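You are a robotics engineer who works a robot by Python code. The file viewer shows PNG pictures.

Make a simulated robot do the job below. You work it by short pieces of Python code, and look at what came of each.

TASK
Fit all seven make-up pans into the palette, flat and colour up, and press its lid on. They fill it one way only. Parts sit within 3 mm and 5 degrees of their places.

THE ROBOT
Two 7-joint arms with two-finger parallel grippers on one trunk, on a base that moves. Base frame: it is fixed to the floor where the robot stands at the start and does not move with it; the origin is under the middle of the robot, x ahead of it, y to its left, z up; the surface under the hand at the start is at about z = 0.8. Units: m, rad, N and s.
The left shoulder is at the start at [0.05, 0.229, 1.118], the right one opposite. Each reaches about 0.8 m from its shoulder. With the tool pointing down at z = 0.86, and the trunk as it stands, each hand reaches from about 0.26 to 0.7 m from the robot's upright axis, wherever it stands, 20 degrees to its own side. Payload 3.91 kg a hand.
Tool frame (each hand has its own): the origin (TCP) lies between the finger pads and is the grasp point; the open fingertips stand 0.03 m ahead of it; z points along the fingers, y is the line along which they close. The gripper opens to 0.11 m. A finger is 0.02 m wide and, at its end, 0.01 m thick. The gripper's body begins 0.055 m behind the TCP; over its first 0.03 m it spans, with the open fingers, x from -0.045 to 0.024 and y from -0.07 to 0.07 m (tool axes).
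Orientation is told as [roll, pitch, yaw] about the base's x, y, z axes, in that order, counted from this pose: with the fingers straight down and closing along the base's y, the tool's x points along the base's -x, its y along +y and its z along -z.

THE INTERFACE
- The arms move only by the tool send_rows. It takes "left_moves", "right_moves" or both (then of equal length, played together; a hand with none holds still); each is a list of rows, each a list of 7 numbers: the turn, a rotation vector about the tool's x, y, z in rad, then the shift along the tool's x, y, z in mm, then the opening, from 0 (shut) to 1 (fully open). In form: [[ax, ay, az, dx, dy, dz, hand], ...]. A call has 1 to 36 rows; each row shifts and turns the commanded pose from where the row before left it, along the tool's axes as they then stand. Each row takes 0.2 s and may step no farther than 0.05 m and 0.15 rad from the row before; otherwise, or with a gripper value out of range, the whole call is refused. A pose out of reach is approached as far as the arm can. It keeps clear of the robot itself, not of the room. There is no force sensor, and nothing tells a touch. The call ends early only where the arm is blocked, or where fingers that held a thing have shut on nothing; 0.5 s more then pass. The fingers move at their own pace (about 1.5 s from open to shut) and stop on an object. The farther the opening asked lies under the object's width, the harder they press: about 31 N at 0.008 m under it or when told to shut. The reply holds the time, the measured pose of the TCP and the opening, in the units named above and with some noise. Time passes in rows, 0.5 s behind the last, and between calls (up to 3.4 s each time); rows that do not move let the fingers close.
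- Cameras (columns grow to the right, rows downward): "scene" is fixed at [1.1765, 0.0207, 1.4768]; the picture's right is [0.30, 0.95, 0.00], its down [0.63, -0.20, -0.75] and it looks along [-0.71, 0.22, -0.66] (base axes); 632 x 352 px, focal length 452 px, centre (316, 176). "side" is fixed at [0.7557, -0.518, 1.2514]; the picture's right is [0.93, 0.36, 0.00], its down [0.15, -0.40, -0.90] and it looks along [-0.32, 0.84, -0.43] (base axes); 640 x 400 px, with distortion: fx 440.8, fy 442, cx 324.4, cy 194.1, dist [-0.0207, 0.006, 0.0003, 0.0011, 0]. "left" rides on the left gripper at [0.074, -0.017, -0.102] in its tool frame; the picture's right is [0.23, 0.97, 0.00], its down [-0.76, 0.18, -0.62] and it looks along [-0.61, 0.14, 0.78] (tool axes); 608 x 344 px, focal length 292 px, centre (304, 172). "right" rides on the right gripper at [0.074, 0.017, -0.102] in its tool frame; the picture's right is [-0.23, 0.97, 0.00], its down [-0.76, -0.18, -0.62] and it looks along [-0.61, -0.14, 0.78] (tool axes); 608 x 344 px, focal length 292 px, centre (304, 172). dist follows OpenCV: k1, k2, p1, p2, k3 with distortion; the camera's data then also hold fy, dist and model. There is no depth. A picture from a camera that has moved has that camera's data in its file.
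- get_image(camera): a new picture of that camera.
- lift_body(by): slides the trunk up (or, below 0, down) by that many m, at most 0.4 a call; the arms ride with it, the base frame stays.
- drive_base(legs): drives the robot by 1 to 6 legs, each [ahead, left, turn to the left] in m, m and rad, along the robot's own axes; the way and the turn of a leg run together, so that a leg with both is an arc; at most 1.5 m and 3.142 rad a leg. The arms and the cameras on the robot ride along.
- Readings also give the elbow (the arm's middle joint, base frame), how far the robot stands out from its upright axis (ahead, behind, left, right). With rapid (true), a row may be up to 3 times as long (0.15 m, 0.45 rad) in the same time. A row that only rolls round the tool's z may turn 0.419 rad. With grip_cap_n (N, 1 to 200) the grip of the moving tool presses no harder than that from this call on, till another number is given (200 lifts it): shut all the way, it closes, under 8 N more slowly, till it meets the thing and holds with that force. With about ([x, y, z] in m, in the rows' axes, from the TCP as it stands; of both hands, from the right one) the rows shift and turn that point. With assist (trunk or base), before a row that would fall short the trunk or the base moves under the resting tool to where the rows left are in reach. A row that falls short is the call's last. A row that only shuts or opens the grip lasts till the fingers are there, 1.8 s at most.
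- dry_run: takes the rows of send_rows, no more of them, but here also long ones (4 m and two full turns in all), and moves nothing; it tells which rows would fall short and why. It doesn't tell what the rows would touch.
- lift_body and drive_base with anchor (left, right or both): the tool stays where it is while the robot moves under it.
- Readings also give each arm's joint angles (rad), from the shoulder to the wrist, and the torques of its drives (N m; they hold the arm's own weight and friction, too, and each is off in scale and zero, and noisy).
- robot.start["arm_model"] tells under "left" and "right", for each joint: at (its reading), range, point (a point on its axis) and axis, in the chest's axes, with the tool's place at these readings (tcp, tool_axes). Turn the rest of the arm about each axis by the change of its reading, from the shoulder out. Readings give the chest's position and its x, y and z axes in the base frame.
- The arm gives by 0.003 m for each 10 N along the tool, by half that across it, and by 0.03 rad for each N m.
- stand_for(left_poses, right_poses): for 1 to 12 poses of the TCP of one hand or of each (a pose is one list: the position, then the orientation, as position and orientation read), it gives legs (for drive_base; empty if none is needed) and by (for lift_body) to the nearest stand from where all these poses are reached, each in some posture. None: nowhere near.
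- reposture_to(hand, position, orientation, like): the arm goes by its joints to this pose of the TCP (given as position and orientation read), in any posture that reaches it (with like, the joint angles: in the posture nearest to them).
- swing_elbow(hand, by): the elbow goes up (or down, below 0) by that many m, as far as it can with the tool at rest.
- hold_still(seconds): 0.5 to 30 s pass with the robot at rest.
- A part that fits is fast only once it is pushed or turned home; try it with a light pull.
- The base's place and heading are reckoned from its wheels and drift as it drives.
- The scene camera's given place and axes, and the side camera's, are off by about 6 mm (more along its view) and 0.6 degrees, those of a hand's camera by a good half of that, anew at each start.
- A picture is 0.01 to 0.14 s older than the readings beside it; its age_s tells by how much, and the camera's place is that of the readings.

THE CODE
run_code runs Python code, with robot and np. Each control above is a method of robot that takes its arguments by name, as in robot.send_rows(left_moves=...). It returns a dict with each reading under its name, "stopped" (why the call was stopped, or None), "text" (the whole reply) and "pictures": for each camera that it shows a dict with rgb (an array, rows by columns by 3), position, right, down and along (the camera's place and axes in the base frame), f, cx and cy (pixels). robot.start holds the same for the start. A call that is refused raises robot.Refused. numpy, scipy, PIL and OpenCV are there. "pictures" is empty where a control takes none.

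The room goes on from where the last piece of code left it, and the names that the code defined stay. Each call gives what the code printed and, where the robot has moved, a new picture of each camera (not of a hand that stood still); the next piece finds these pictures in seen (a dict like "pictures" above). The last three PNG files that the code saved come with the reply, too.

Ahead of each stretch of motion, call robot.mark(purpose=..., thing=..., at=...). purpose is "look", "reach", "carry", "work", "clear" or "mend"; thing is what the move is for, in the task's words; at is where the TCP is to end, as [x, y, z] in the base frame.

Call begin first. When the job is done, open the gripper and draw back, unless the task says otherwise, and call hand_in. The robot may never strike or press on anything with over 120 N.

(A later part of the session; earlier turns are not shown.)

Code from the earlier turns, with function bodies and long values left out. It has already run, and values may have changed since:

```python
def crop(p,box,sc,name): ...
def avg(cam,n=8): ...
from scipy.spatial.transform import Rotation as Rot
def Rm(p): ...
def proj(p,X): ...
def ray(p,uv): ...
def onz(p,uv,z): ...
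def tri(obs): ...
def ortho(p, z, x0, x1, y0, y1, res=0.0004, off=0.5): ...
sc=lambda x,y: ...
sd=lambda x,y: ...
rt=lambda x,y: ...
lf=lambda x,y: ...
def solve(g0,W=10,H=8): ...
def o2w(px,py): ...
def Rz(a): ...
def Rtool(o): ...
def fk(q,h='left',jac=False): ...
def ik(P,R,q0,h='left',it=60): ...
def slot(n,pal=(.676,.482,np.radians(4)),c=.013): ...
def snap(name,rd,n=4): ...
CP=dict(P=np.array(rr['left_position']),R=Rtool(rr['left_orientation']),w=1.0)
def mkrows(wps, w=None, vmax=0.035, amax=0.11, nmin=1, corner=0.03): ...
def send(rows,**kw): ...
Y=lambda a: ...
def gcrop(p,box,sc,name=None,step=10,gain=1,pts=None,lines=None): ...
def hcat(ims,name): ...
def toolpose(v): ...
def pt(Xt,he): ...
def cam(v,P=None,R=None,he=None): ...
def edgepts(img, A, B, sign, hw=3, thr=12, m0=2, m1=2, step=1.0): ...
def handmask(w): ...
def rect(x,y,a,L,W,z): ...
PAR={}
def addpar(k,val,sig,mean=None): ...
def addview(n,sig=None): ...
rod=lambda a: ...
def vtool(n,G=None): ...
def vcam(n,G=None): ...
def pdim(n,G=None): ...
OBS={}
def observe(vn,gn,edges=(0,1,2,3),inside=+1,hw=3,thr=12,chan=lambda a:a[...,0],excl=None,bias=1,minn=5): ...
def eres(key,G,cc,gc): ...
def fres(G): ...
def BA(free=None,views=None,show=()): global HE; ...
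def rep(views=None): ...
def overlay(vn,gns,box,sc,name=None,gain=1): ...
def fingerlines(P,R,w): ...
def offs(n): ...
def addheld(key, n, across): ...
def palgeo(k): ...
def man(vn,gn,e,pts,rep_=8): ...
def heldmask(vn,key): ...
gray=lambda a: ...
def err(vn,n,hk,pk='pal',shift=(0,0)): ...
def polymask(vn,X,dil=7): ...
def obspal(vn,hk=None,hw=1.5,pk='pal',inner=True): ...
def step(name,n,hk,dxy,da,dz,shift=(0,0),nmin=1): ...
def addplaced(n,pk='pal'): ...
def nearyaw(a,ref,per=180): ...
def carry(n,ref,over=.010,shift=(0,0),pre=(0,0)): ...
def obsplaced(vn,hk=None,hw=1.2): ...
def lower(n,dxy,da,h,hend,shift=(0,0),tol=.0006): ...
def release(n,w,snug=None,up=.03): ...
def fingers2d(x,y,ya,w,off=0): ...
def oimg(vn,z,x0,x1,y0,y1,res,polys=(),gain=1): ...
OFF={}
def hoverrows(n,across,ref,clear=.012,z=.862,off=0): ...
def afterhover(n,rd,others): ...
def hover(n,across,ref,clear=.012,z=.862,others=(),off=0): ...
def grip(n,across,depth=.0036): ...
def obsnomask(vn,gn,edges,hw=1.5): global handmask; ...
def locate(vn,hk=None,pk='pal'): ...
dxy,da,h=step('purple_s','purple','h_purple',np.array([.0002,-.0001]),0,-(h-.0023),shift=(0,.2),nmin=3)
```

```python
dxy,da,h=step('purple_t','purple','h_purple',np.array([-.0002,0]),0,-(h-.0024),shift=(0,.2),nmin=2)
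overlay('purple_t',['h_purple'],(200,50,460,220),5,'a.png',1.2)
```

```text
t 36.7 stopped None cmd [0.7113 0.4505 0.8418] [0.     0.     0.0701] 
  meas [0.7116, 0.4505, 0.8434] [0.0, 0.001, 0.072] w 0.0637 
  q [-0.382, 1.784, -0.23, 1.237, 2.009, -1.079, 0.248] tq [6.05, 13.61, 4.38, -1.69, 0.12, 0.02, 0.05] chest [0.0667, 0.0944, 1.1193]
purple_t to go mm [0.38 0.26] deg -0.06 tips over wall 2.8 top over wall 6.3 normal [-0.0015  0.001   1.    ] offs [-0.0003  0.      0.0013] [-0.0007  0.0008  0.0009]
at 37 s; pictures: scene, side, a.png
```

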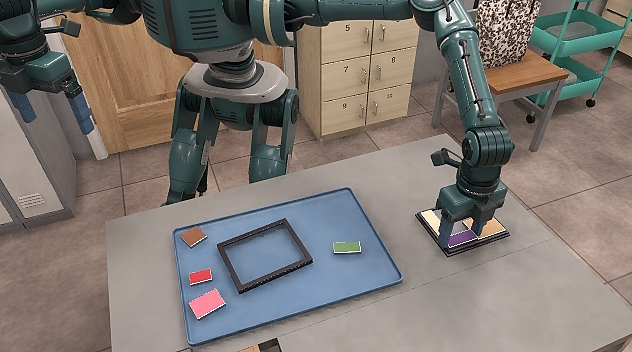

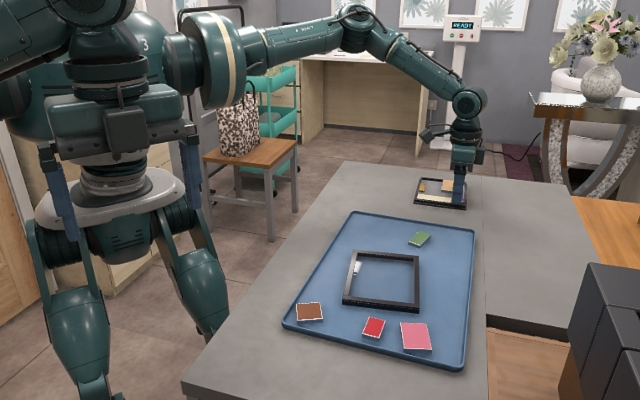

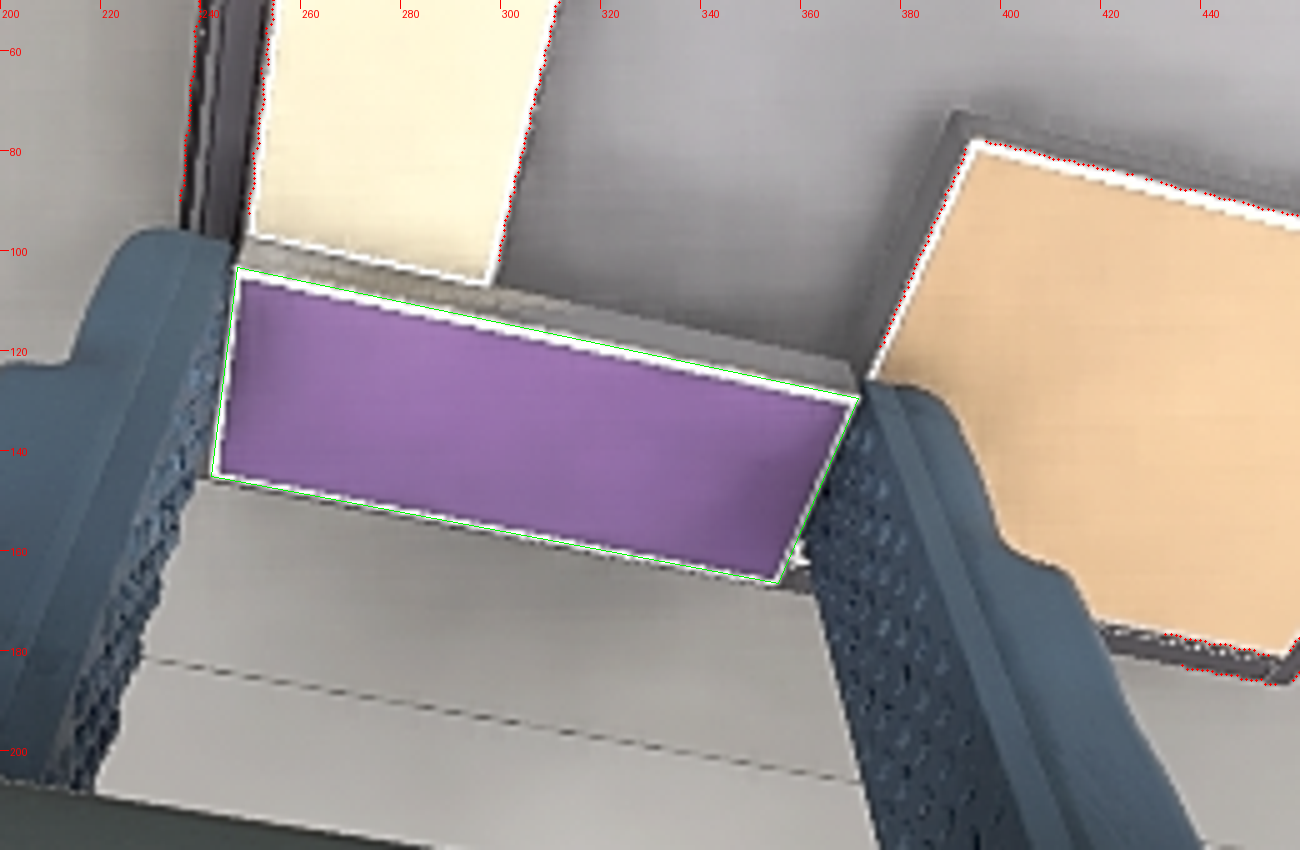

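```python
release('purple',.65)
```

```text
t 39.0 stopped None cmd [0.7113 0.4505 0.8718] [0.     0.     0.0701] 
  meas [0.7117, 0.4496, 0.8731] [0.001, 0.001, 0.072] w 0.0717 
  q [-0.267, 1.854, -0.342, 1.265, 2.07, -1.101, 0.239] tq [5.78, 13.71, 4.76, -3.13, 0.04, -0.02, -0.04] chest [0.0666, 0.0942, 1.1191]
he [ 1.81 -2.2  -1.52  3.32  0.61  1.98] +- [0.21 0.15 0.37 0.68 0.77 0.69]
cell [12.97  1.48] +- [0.02 0.08]
pal [673.73 480.67  71.33] +- [0.15 0.13 0.91]
pdim [104.23 130.65   3.93   2.6 ] +- [0.16 0.19 0.07 0.08]
pz [810.42   6.02   5.41  11.24] +- [0.33 0.1  0.17 0.25]
ztray [810.71] +- [0.36]
proud [1.31] +- [0.11]
v_purple_u [-0.99 -0.42 -0.19 -0.34  0.39  0.09] +- [0.15 0.15 0.16 0.75 0.76 0.68]
p_tan [-0.65  0.57 -3.48] +- [0.07 0.07 1.37]
p_cream [-0.03 -0.12  1.77] +- [0.09 0.09 1.8 ]
p_purple [-0.32 -0.1   3.91] +- [0.12 0.1  4.06]
('purple_u', 'pal_ot', 0) 136 med 0.17 sd 0.34
('purple_u', 'pal_ib', 0) 83 med 0.11 sd 0.20
('purple_u', 'pal_ft', 2) 113 med -0.11 sd 0.21
('purple_u', 'pal_ot', 3) 32 med -0.19 sd 0.27
('purple_u', 'p_tan', 0) 78 med -0.02 sd 0.16
('purple_u', 'p_tan', 1) 101 med 0.21 sd 0.22
('purple_u', 'p_tan', 2) 79 med -0.02 sd 0.13
('purple_u', 'p_tan', 3) 40 med -0.13 sd 0.25
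('purple_u', 'p_cream', 0) 84 med 0.05 sd 0.19
('purple_u', 'p_cream', 2) 73 med 0.02 sd 0.09
('purple_u', 'p_cream', 3) 39 med 0.02 sd 0.18
('purple_u', 'p_purple', 0) 33 med -0.07 sd 0.14
('purple_u', 'p_purple', 1) 104 med -0.07 sd 0.19
('purple_u', 'p_purple', 2) 34 med -0.05 sd 0.12
('purple_u', 'p_purple', 3) 95 med -0.08 sd 0.21
at 39 s; pictures: scene, left, side, a.png
```

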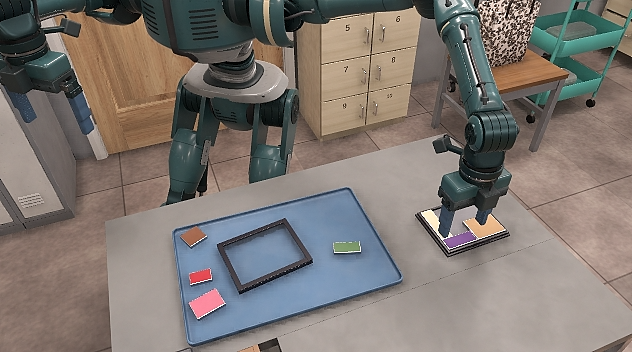

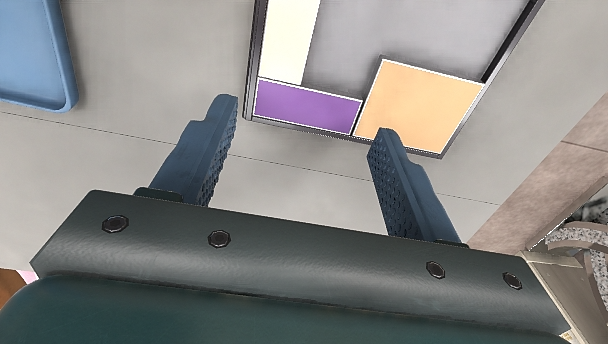

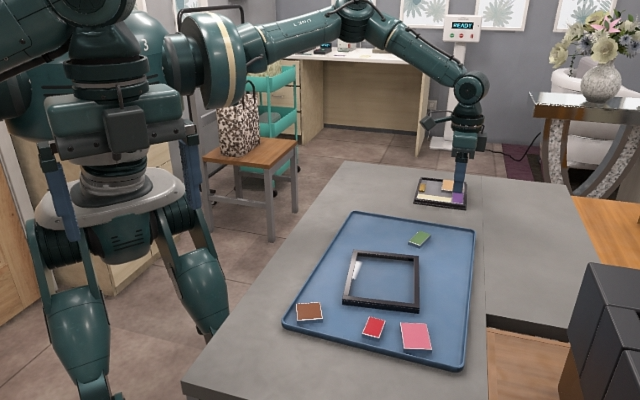

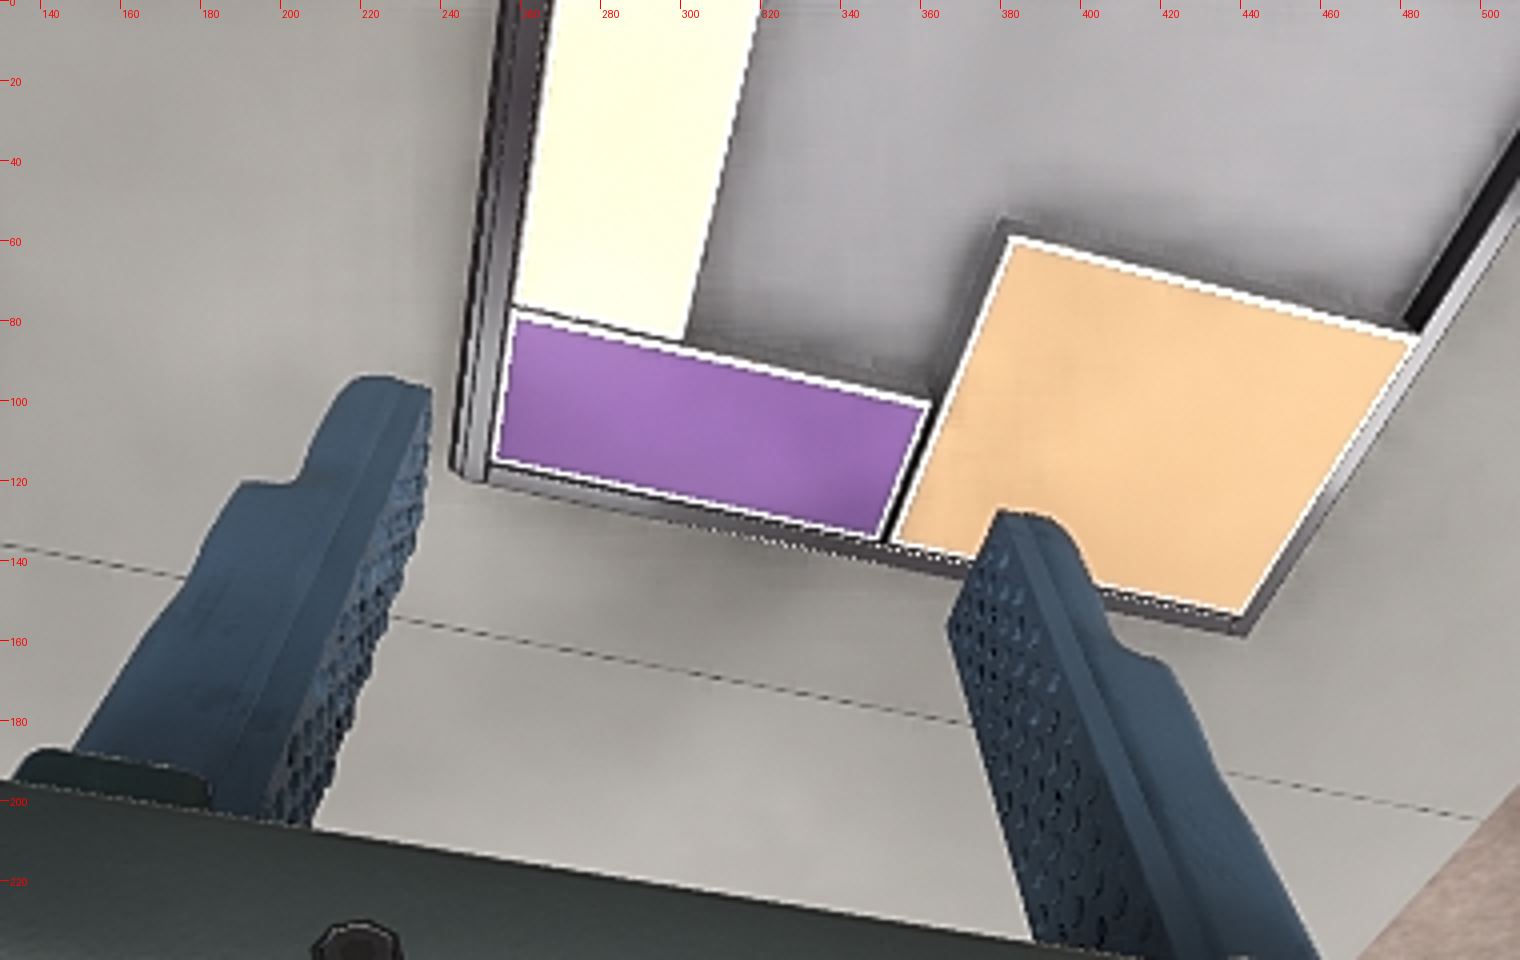

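```python
hover('green',0,-15)
P,R=vtool('green_h'); assert np.linalg.norm(P[:2]-PAR['t_green'][:2])<.004
grip('green',0,depth=.0034)
obsnomask('green_g','h_green',(0,2)); BA(['h_green'],['green_g'],show=['h_green']); rep(['green_g'])
```

```text
9 every row is in reach
t 41.2 stopped None cmd [0.6645 0.2396 0.862 ] [ 0.      0.     -0.2605] 
  meas [0.6646, 0.238, 0.8622] [-0.004, 0.001, -0.259] w 0.0626 
  q [-0.693, 2.129, 0.093, 1.696, 2.014, -0.901, 0.545] tq [9.06, 7.34, 4.4, -2.2, -0.07, 0.06, 0.02] chest [0.0666, 0.0943, 1.1192]
he [ 1.79 -2.19 -1.51  3.27  0.62  1.95] +- [0.2  0.15 0.37 0.68 0.77 0.69]
cell [12.97  1.47] +- [0.02 0.08]
ztray [810.64] +- [0.35]
pz [810.4    6.02   5.4   11.26] +- [0.33 0.1  0.17 0.25]
t_green [  664.52   239.6  -1830.31] +- [0.22 0.18 3.26]
v_green_h [-0.03  0.27  0.22  0.11  0.03 -0.03] +- [0.21 0.18 0.29 0.79 0.8  0.79]
(array([ 0.0008, -0.0004,  0.0007]), array([-0.0032,  0.0021,  0.0016]))
('green_h', 't_green', 0) 79 med -0.09 sd 0.19
('green_h', 't_green', 1) 35 med 0.15 sd 0.16
('green_h', 't_green', 2) 87 med -0.09 sd 0.18
('green_h', 't_green', 3) 36 med 0.14 sd 0.27
t 43.3 stopped None cmd [0.664  0.2399 0.8369] [ 0.      0.     -0.2611] 
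  meas [0.6649, 0.2384, 0.8361] [-0.004, 0.001, -0.259] w 0.0508 
  q [-0.789, 2.129, 0.12, 1.679, 1.995, -0.836, 0.557] tq [9.99, 6.82, 4.29, -2.21, 0.05, -0.04, -0.02] chest [0.0667, 0.0943, 1.1192]
h_green [-0.12  0.   24.64  0.21 -0.95 -1.02] +- [0.33 1.   0.56 3.83 3.85 4.11]
h_green [-0.12  0.   24.64  0.19 -0.95 -0.97] +- [0.33 1.   0.56 3.83 3.85 4.09]
('green_g', 'h_green', 1) 88 med -0.05 sd 0.19
('green_g', 'h_green', 3) 92 med -0.04 sd 0.21
h_green [-0.53  0.16 25.37  0.9  -2.2  -0.3 ] +- [0.18 0.07 0.28 3.78 3.73 3.79]
('green_g', 'h_green', 1) 88 med -0.17 sd 0.19
('green_g', 'h_green', 3) 92 med -0.14 sd 0.21
('green_g', 'h_green', 0) 38 med 0.08 sd 0.14
('green_g', 'h_green', 2) 38 med 0.06 sd 0.26
at 43 s; pictures: scene, left, side, a.png
```

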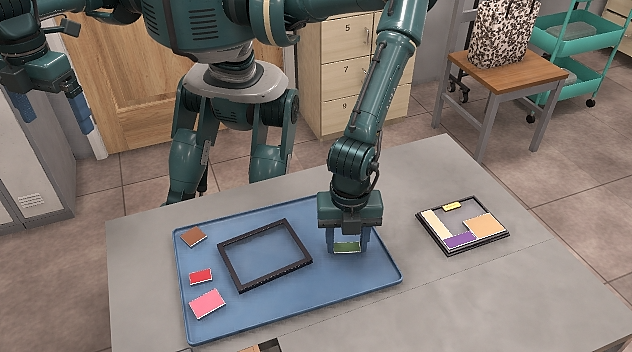

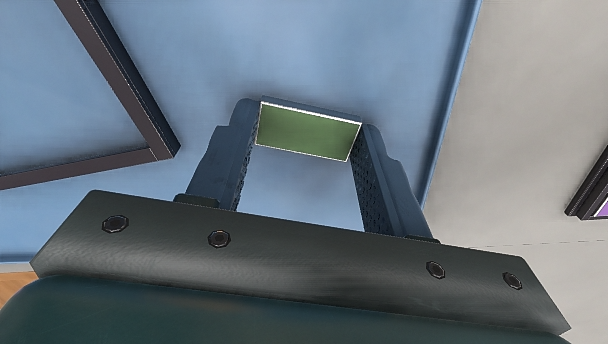

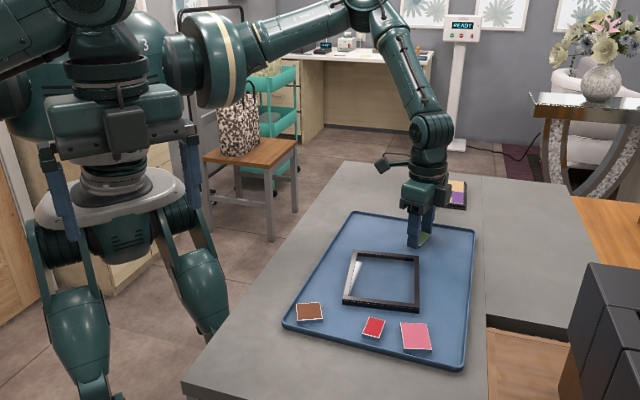

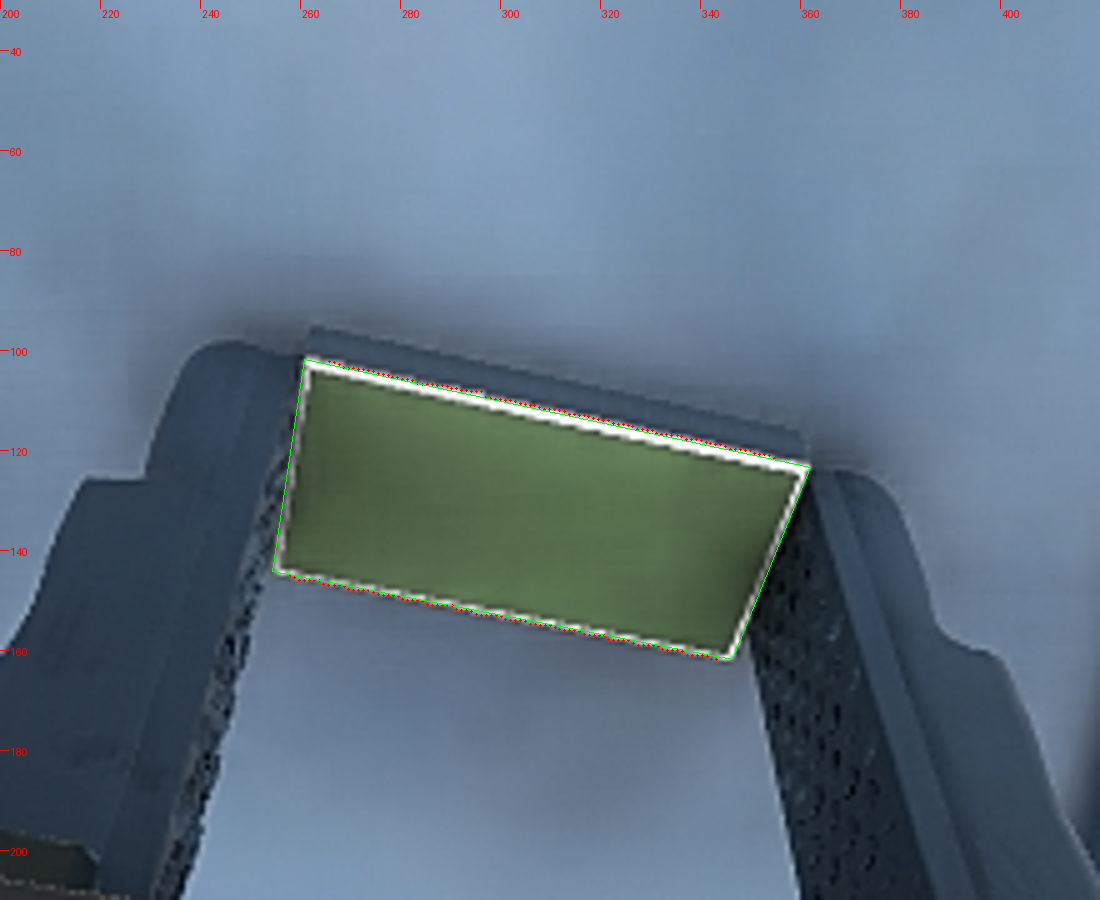

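```python
dxy,da,h=carry('green',-86,over=.008,shift=(-.2,0))
```

```text
-85.93226355759259 15 every row is in reach
t 47.0 stopped None cmd [0.6495 0.4535 0.8484] [ 0.      0.     -1.4998] 
  meas [0.65, 0.4521, 0.8487] [0.0, -0.001, -1.493] w 0.0508 
  q [0.192, 1.897, -0.866, 1.541, 1.99, -0.958, -1.227] tq [3.83, 13.55, 4.75, -2.48, -0.1, -0.12, -0.03] chest [0.0666, 0.0944, 1.1189]
he [ 1.85 -2.18 -1.53  3.56  0.85  2.15] +- [0.19 0.14 0.34 0.64 0.75 0.68]
cell [12.97  1.47] +- [0.02 0.07]
pal [673.74 480.65  71.45] +- [0.14 0.13 0.9 ]
pdim [104.3  130.58   3.93   2.66] +- [0.16 0.18 0.07 0.08]
pz [810.39   6.02   5.51  10.99] +- [0.31 0.1  0.17 0.24]
proud [1.31] +- [0.1]
h_green [-0.53  0.15 25.35  0.92 -2.21 -0.37] +- [0.21 0.1  0.38 3.79 3.74 3.82]
v_green_p [-0.54  0.17 -0.19 -0.66  0.2  -0.03] +- [0.14 0.15 0.14 0.74 0.75 0.66]
('green_p', 'pal_g', 0) 25 med 0.67 sd 0.58
('green_p', 'pal_g', 1) 81 med 0.16 sd 0.20
('green_p', 'pal_g', 2) 21 med 0.10 sd 0.21
('green_p', 'pal_g', 3) 59 med 0.23 sd 0.48
('green_p', 'pal_ft', 1) 94 med 0.29 sd 0.16
('green_p', 'pal_ot', 2) 99 med -0.27 sd 0.21
('green_p', 'pal_ot', 3) 216 med 0.07 sd 0.21
('green_p', 'p_tan', 1) 89 med 0.15 sd 0.18
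('green_p', 'p_tan', 2) 90 med -0.03 sd 0.28
('green_p', 'p_tan', 3) 124 med -0.08 sd 0.10
('green_p', 'p_cream', 2) 97 med 0.10 sd 0.16
('green_p', 'p_purple', 0) 40 med -0.08 sd 0.20
('green_p', 'p_purple', 1) 49 med -0.00 sd 0.16
('green_p', 'p_purple', 3) 74 med 0.03 sd 0.13
green_p to go mm [-0.45  0.67] deg -0.31 tips over wall 7.1 top over wall 11.8 normal [0.0002 0.0048 1.    ] offs [ 0.0003 -0.0006 -0.0009] [-0.0025 -0.0005  0.0054]
at 47 s; pictures: scene, left, side, a.png
```

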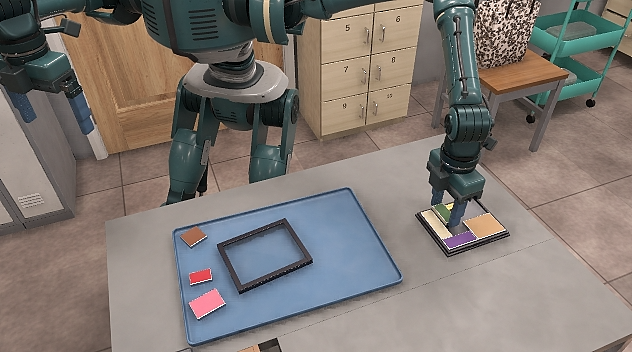

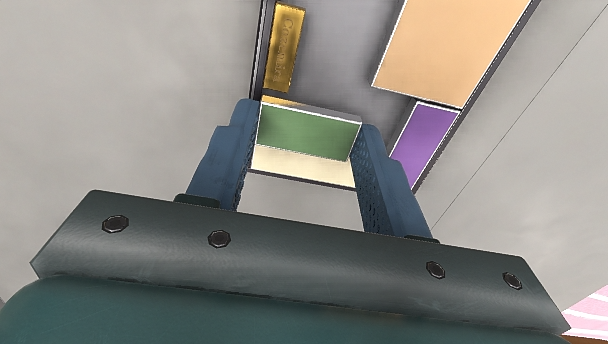

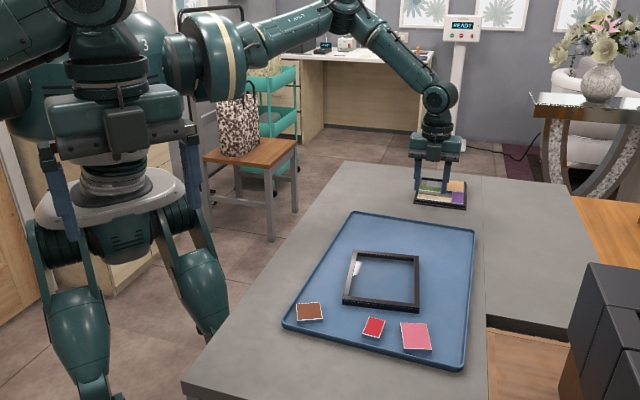

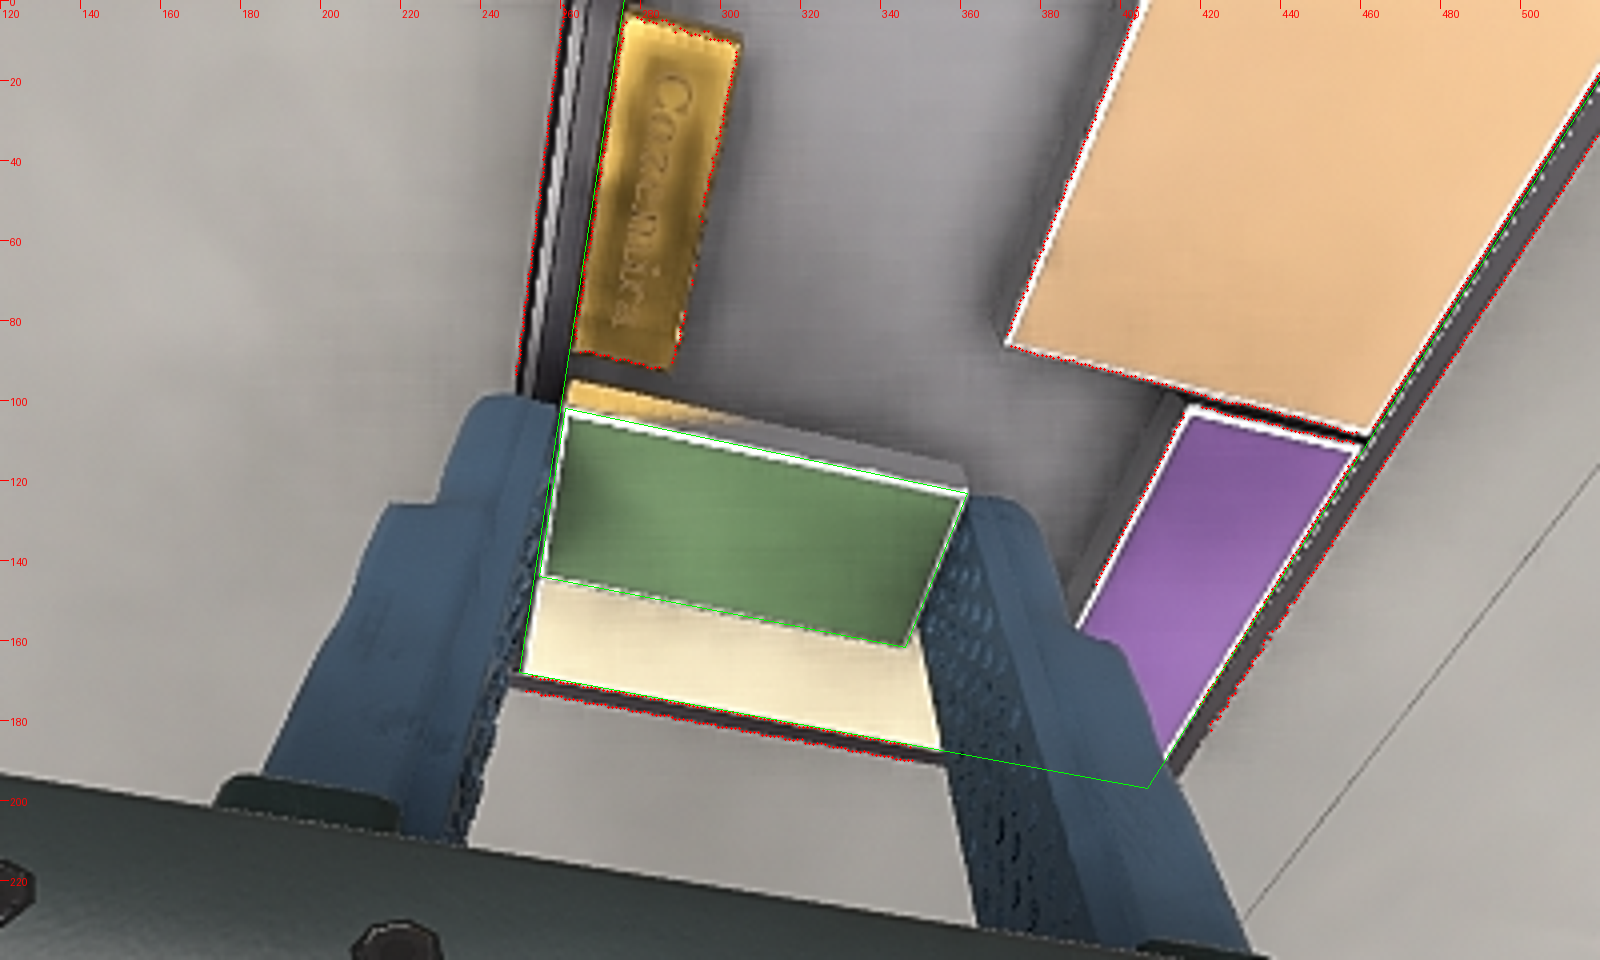

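```python
for e in(0,3): OBS.pop(('green_p','pal_g',e),None)
dxy,da,h=step('green_s','green','h_green',dxy*.6,da*.7,-(h-.0011),shift=(-.2,0),nmin=3)
overlay('green_s',['h_green'],(200,50,460,220),5,'a.png',1.2)
```

```text
t 48.0 stopped None cmd [0.6492 0.4539 0.8424] [ 0.      0.     -1.5036] 
  meas [0.651, 0.454, 0.8426] [0.002, -0.002, -1.503] w 0.0508 
  q [0.192, 1.89, -0.878, 1.541, 1.984, -0.944, -1.236] tq [4.01, 13.41, 4.02, -2.13, -0.04, -0.11, -0.01] chest [0.0667, 0.0943, 1.1189]
green_s to go mm [ 0.02 -0.32] deg 0.17 tips over wall 1.5 top over wall 6.1 normal [-0.0007  0.0045  1.    ] offs [ 0.     -0.0001 -0.0005] [-0.0023 -0.0015  0.0008]
at 48 s; pictures: scene, left, side, a.png
```

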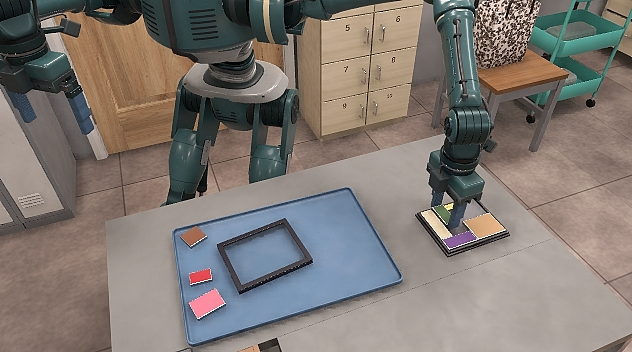

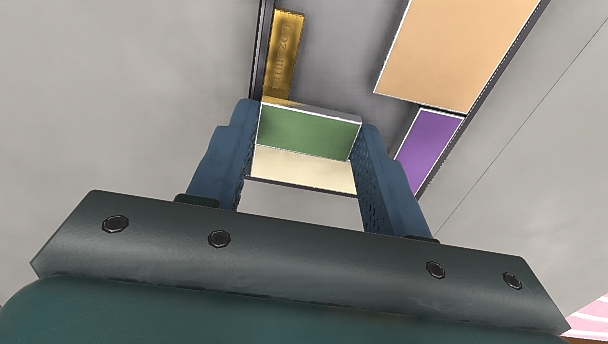

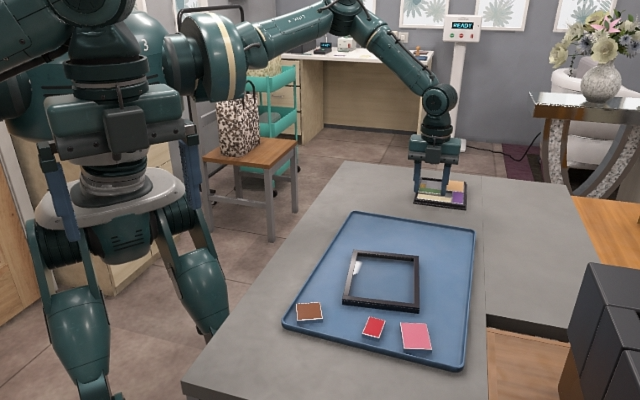

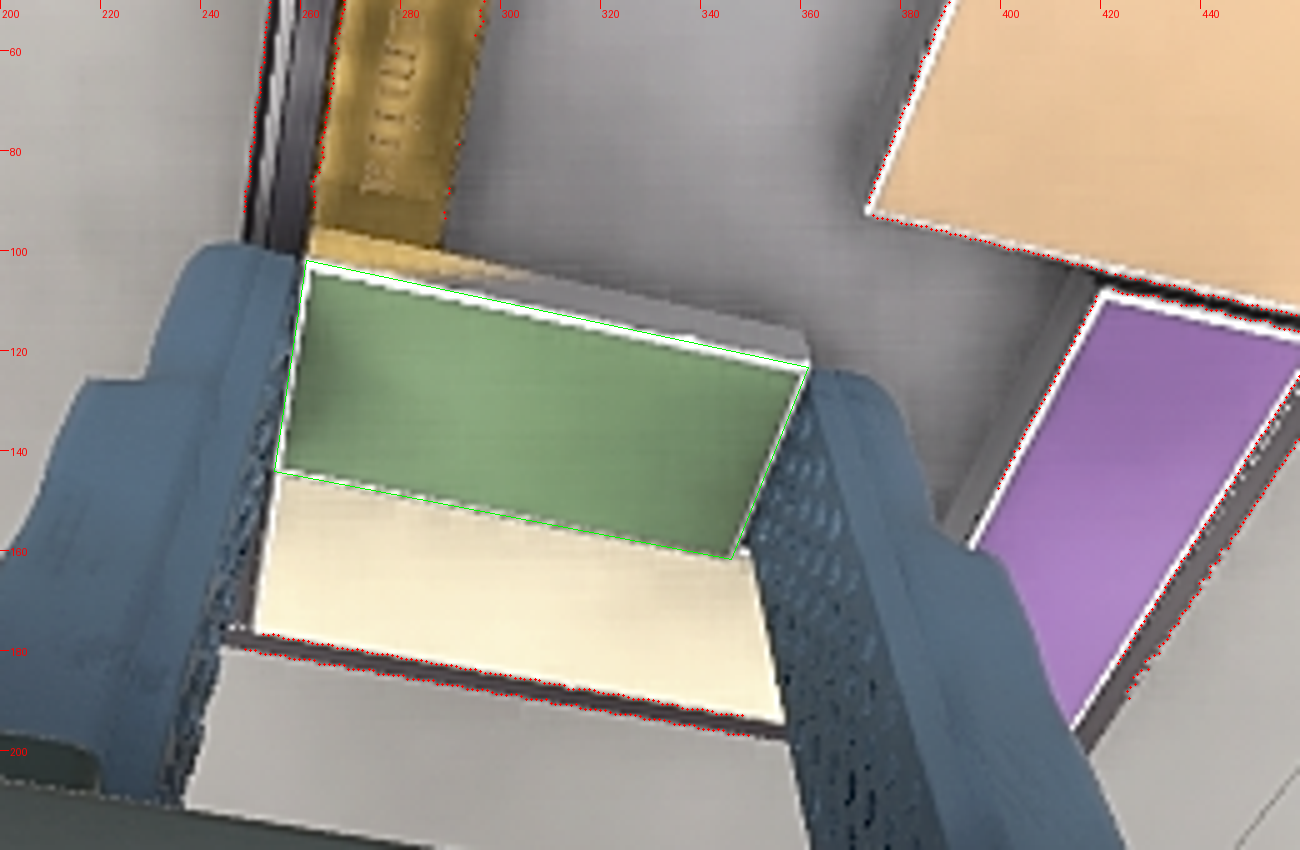

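```python
for e in(0,1,3): OBS.pop(('green_s','pal_g',e),None)
release('green',.53)
for z in(.862,.837):
    x,y,rows=hoverrows('red',1,-90,z=z,clear=.010); print(robot.dry_run(left_moves=rows))
B=Rz(-.6065); ch=np.array([.0666,.0943,1.119])
for n,ya in(('red',-90),('pink',-72),('brown',27)):
  for q0 in([-1.15,2.45,.4,1.2,2.3,-.9,.3],[1.2,.8,-1.4,1.4,1.4,-1.4,0]):
    q,e,mg,el=ik(B.T@(np.r_[PAR['t_'+n][:2],.837]-ch),B.T@Y(ya),q0); print(n,np.round(q,2),round(e,4),B@el+ch)
```

```text
t 50.2 stopped None cmd [0.6492 0.4539 0.8724] [ 0.      0.     -1.5036] 
  meas [0.6489, 0.4533, 0.8725] [0.004, -0.002, -1.503] w 0.0585 
  q [0.227, 1.95, -0.873, 1.566, 2.019, -0.991, -1.248] tq [4.3, 13.61, 4.75, -2.72, 0.04, -0.11, -0.05] chest [0.0667, 0.0943, 1.1188]
he [ 1.84 -2.2  -1.46  3.81  0.77  2.12] +- [0.18 0.14 0.33 0.61 0.73 0.67]
cell [12.97  1.45] +- [0.02 0.07]
pal [673.83 480.7   71.3 ] +- [0.13 0.12 0.89]
pdim [104.35 130.55   3.95   2.71] +- [0.15 0.18 0.07 0.08]
pz [810.33   5.97   5.67  10.73] +- [0.3  0.1  0.17 0.22]
ztray [810.68] +- [0.33]
proud [1.4] +- [0.1]
v_green_u [-0.02 -0.2  -1.44 -0.68  0.59  0.84] +- [0.14 0.15 0.15 0.75 0.76 0.65]
p_tan [-0.58  0.48 -3.33] +- [0.06 0.06 1.16]
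p_cream [-0.09 -0.17  1.47] +- [0.08 0.07 1.55]
p_purple [-0.36 -0.16  4.46] +- [0.08 0.07 2.51]
p_green [0.17 0.36 1.37] +- [0.09 0.1  4.75]
('green_u', 'pal_g', 1) 70 med 0.17 sd 0.15
('green_u', 'pal_g', 2) 18 med -0.03 sd 0.22
('green_u', 'pal_g', 3) 71 med 0.24 sd 0.21
('green_u', 'pal_ft', 1) 94 med 0.28 sd 0.17
('green_u', 'pal_ot', 2) 103 med -0.11 sd 0.22
('green_u', 'pal_ot', 3) 177 med 0.27 sd 0.17
('green_u', 'p_tan', 1) 71 med 0.10 sd 0.14
('green_u', 'p_tan', 2) 80 med -0.09 sd 0.25
('green_u', 'p_tan', 3) 100 med -0.10 sd 0.11
('green_u', 'p_cream', 0) 92 med -0.14 sd 0.18
('green_u', 'p_cream', 1) 29 med -0.11 sd 0.18
('green_u', 'p_cream', 2) 94 med 0.04 sd 0.15
('green_u', 'p_purple', 0) 36 med 0.07 sd 0.22
('green_u', 'p_purple', 1) 42 med -0.12 sd 0.13
('green_u', 'p_purple', 3) 64 med 0.02 sd 0.11
('green_u', 'p_green', 0) 83 med -0.06 sd 0.19
('green_u', 'p_green', 1) 35 med -0.03 sd 0.17
('green_u', 'p_green', 2) 76 med -0.14 sd 0.15
('green_u', 'p_green', 3) 34 med 0.05 sd 0.15
{'stopped': None, 'text': 'every row is in reach', 'every row is in reach': '', 'pictures': {}}
{'stopped': None, 'text': 'every row is in reach', 'every row is in reach': '', 'pictures': {}}
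red [-1.15  2.57  0.71  1.34  2.09 -0.97 -0.37] 0.0907 [0.5338 0.2411 1.2138]
red [ 1.36  0.64 -1.53  1.31  1.43 -1.45 -0.29] 0.0 [0.5443 0.2473 1.0662]
pink [-1.15  2.57  0.67  1.09  2.23 -1.02 -0.29] 0.1354 [0.5339 0.2415 1.2133]
pink [ 1.35  0.55 -1.47  1.    1.42 -1.46 -0.2 ] 0.0 [0.5419 0.2212 1.0623]
brown [-1.15  2.57  0.77  1.71  1.85 -0.93  2.07] 0.0545 [0.5334 0.2404 1.2148]
brown [ 1.34  0.69 -1.56  1.7   1.38 -1.46  2.1 ] 0.0 [0.5436 0.2642 1.0629]
at 50 s; pictures: scene, left, side, a.png
```

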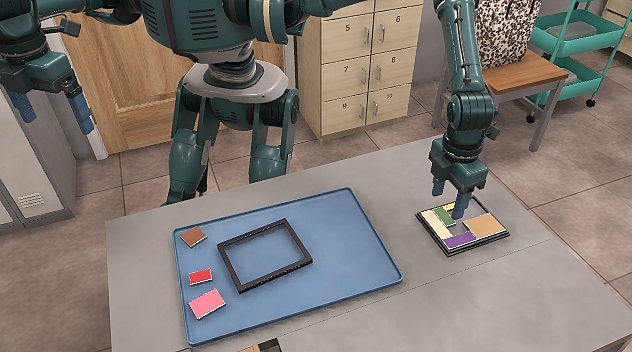

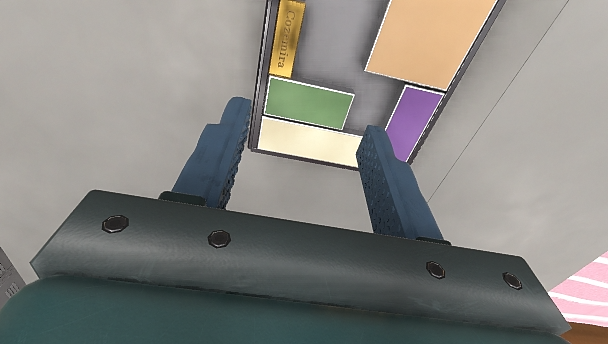

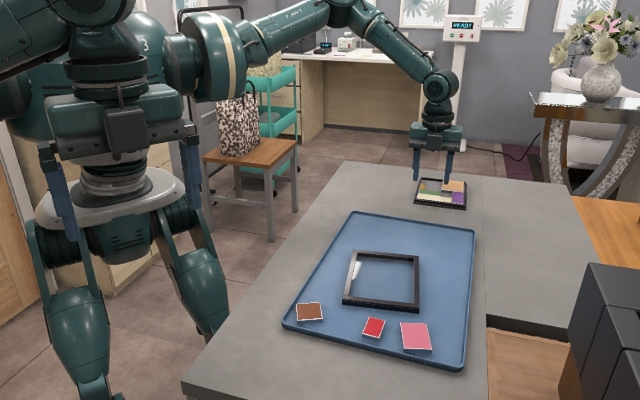

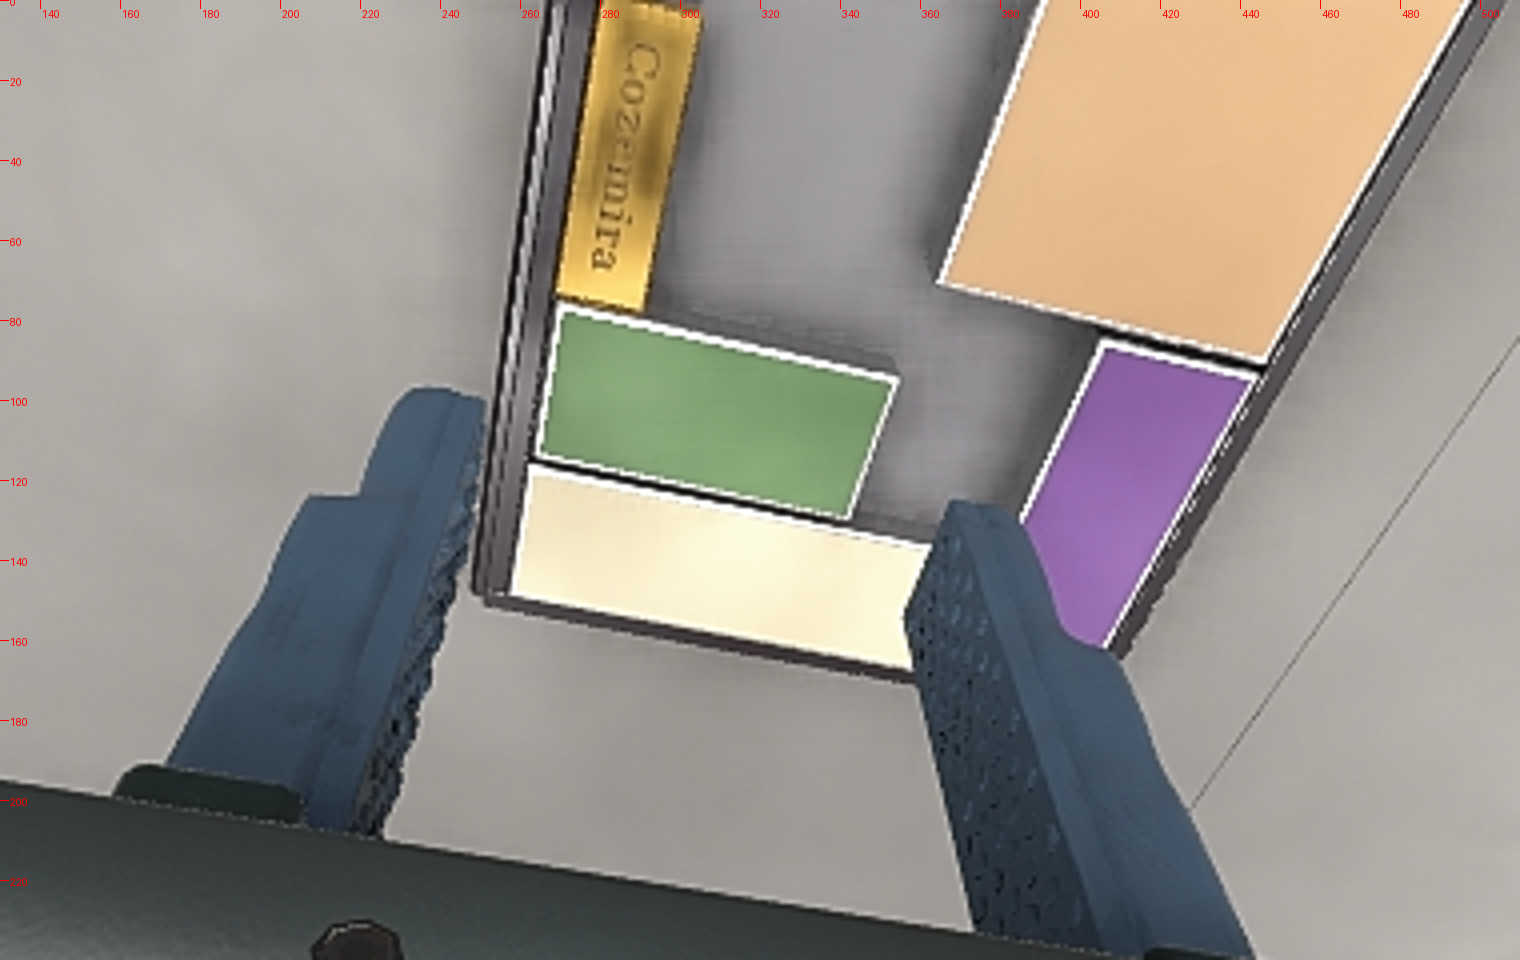

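```python
ZT=.91
def hoverrows(n,across,ref,clear=.012,z=.862,off=0):
    x,y,a=PAR['t_'+n]; ya=nearyaw(np.degrees(a)+(0 if across==1 else 90),ref); w=(pdim(n)[across]+clear)/.11
    OFF[n]=off*np.array([np.cos(np.radians(ya)),np.sin(np.radians(ya))]); x,y=OFF[n]+[x,y]
    return x,y,mkrows([([*CP['P'][:2]*.85+.15*np.array([x,y]),ZT],Rot.from_rotvec(.15*Rot.from_matrix(Y(ya)@CP['R'].T).as_rotvec()).as_matrix()@CP['R']),([x,y,ZT],Y(ya)),([x,y,z],Y(ya))],w=w,corner=.04,vmax=.035,amax=.13)
hover('red',1,-90,clear=.010,others=('pink','brown'))
```

```text
18 every row is in reach
t 55.5 stopped None cmd [ 0.6475 -0.0323  0.862 ] [ 0.      0.     -1.5638] 
  meas [0.647, -0.0332, 0.8616] [-0.003, 0.005, -1.559] w 0.0346 
  q [1.262, 0.623, -1.278, 1.323, 1.304, -1.618, -0.293] tq [15.24, 1.66, 5.64, 1.85, -0.06, 0.01, 0.02] chest [0.0667, 0.0943, 1.1197]
he [ 1.92 -2.19 -1.58  3.8   0.96  1.9 ] +- [0.17 0.13 0.31 0.6  0.67 0.61]
cell [12.98  1.45] +- [0.02 0.07]
ztray [810.6] +- [0.32]
pz [810.35   5.97   5.67  10.72] +- [0.3  0.1  0.17 0.22]
t_red [  647.35   -32.32 -1563.35] +- [0.27 0.29 5.41]
v_red_h [ 0.17  0.11  0.5  -0.07 -0.22 -0.12] +- [0.26 0.28 0.21 0.79 0.73 0.74]
(array([-0.0002, -0.0005, -0.0005]), array([0.0044, 0.0031, 0.0049]))
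('red_h', 't_red', 0) 56 med 0.05 sd 0.16
('red_h', 't_red', 1) 42 med -0.08 sd 0.17
('red_h', 't_red', 2) 57 med 0.04 sd 0.31
('red_h', 't_red', 3) 36 med -0.20 sd 0.23
('red_h', 't_pink', 0) 74 med -0.01 sd 0.23
('red_h', 't_pink', 1) 66 med 0.11 sd 0.17
('red_h', 't_pink', 2) 45 med -0.05 sd 0.19
('red_h', 't_pink', 3) 31 med 0.26 sd 0.26
('red_h', 't_brown', 0) 77 med -0.04 sd 0.15
('red_h', 't_brown', 1) 65 med 0.07 sd 0.34
('red_h', 't_brown', 2) 77 med 0.03 sd 0.34
('red_h', 't_brown', 3) 57 med 0.04 sd 0.21
at 56 s; pictures: scene, left, side, a.png
```

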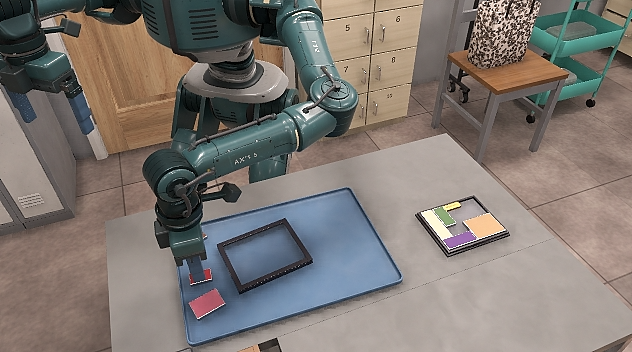

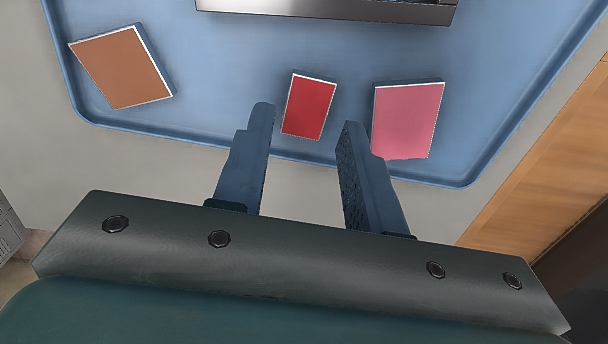

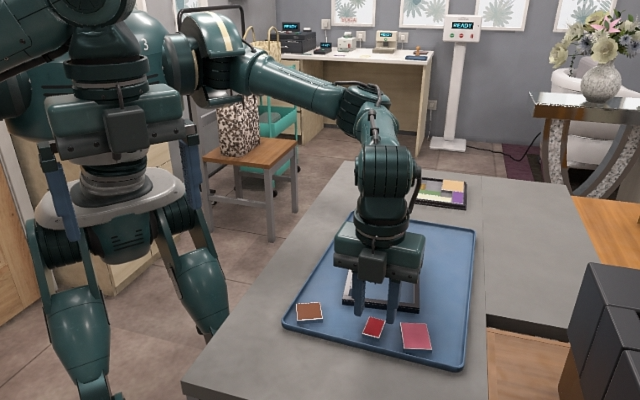

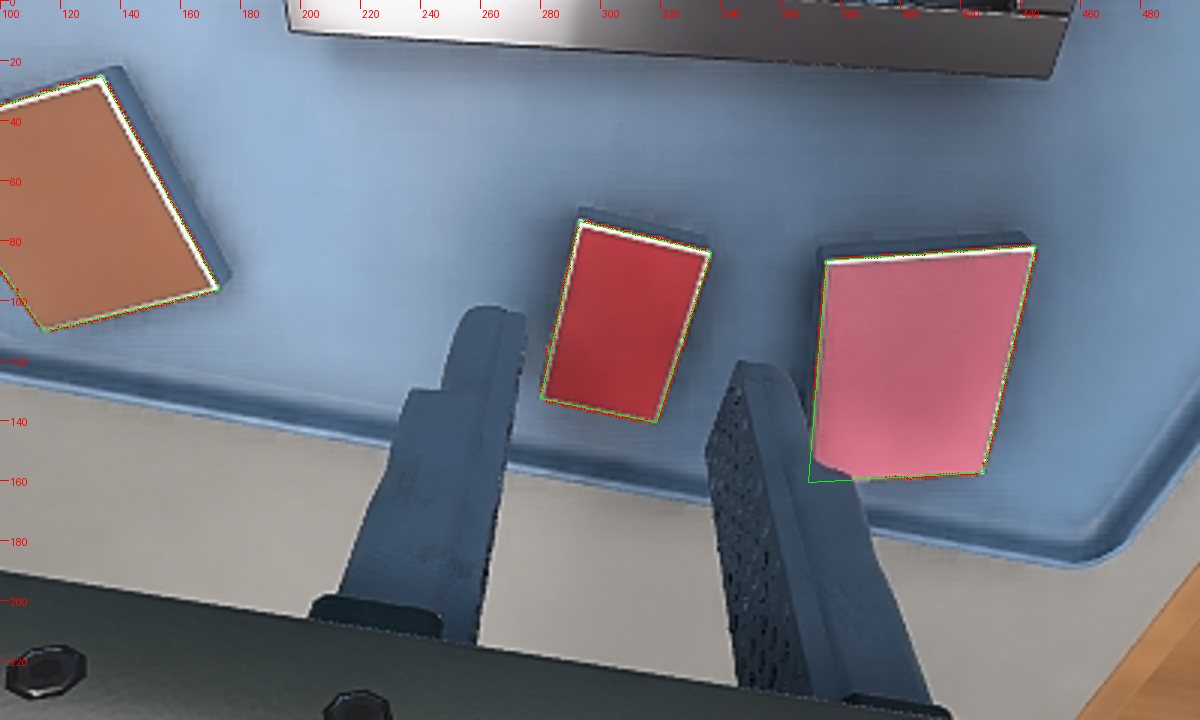

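```python
grip('red',1,depth=.0034)
obsnomask('red_g','h_red',(0,)); BA(['h_red'],['red_g'],show=['h_red']); rep(['red_g'])
```

```text
t 57.5 stopped None cmd [ 0.6475 -0.032   0.8375] [ 0.      0.     -1.5682] 
  meas [0.6483, -0.0339, 0.8373] [0.004, 0.003, -1.567] w 0.0247 
  q [1.222, 0.616, -1.288, 1.307, 1.274, -1.569, -0.309] tq [15.3, 1.36, 5.54, 1.52, -0.01, -0.04, -0.01] chest [0.0666, 0.0943, 1.1197]
h_red [ 0.47  0.17 26.04  0.76 -2.99 -0.91] +- [0.22 0.12 0.39 3.94 3.64 5.24]
h_red [ 0.48  0.16 26.02  0.8  -2.54  0.81] +- [0.22 0.11 0.4  3.93 3.65 4.32]
('red_g', 'h_red', 0) 10 med 0.18 sd 0.15
('red_g', 'h_red', 1) 34 med -0.21 sd 0.27
('red_g', 'h_red', 2) 8 med 0.24 sd 0.15
('red_g', 'h_red', 3) 48 med -0.12 sd 0.19
h_red [ 0.48  0.14 26.04  0.87 -2.41  2.04] +- [0.22 0.1  0.4  3.93 3.7  4.09]
('red_g', 'h_red', 1) 34 med -0.21 sd 0.27
('red_g', 'h_red', 2) 8 med 0.25 sd 0.15
('red_g', 'h_red', 3) 48 med -0.11 sd 0.20
('red_g', 'h_red', 0) 61 med 0.11 sd 0.17
at 58 s; pictures: scene, left, side, a.png
```

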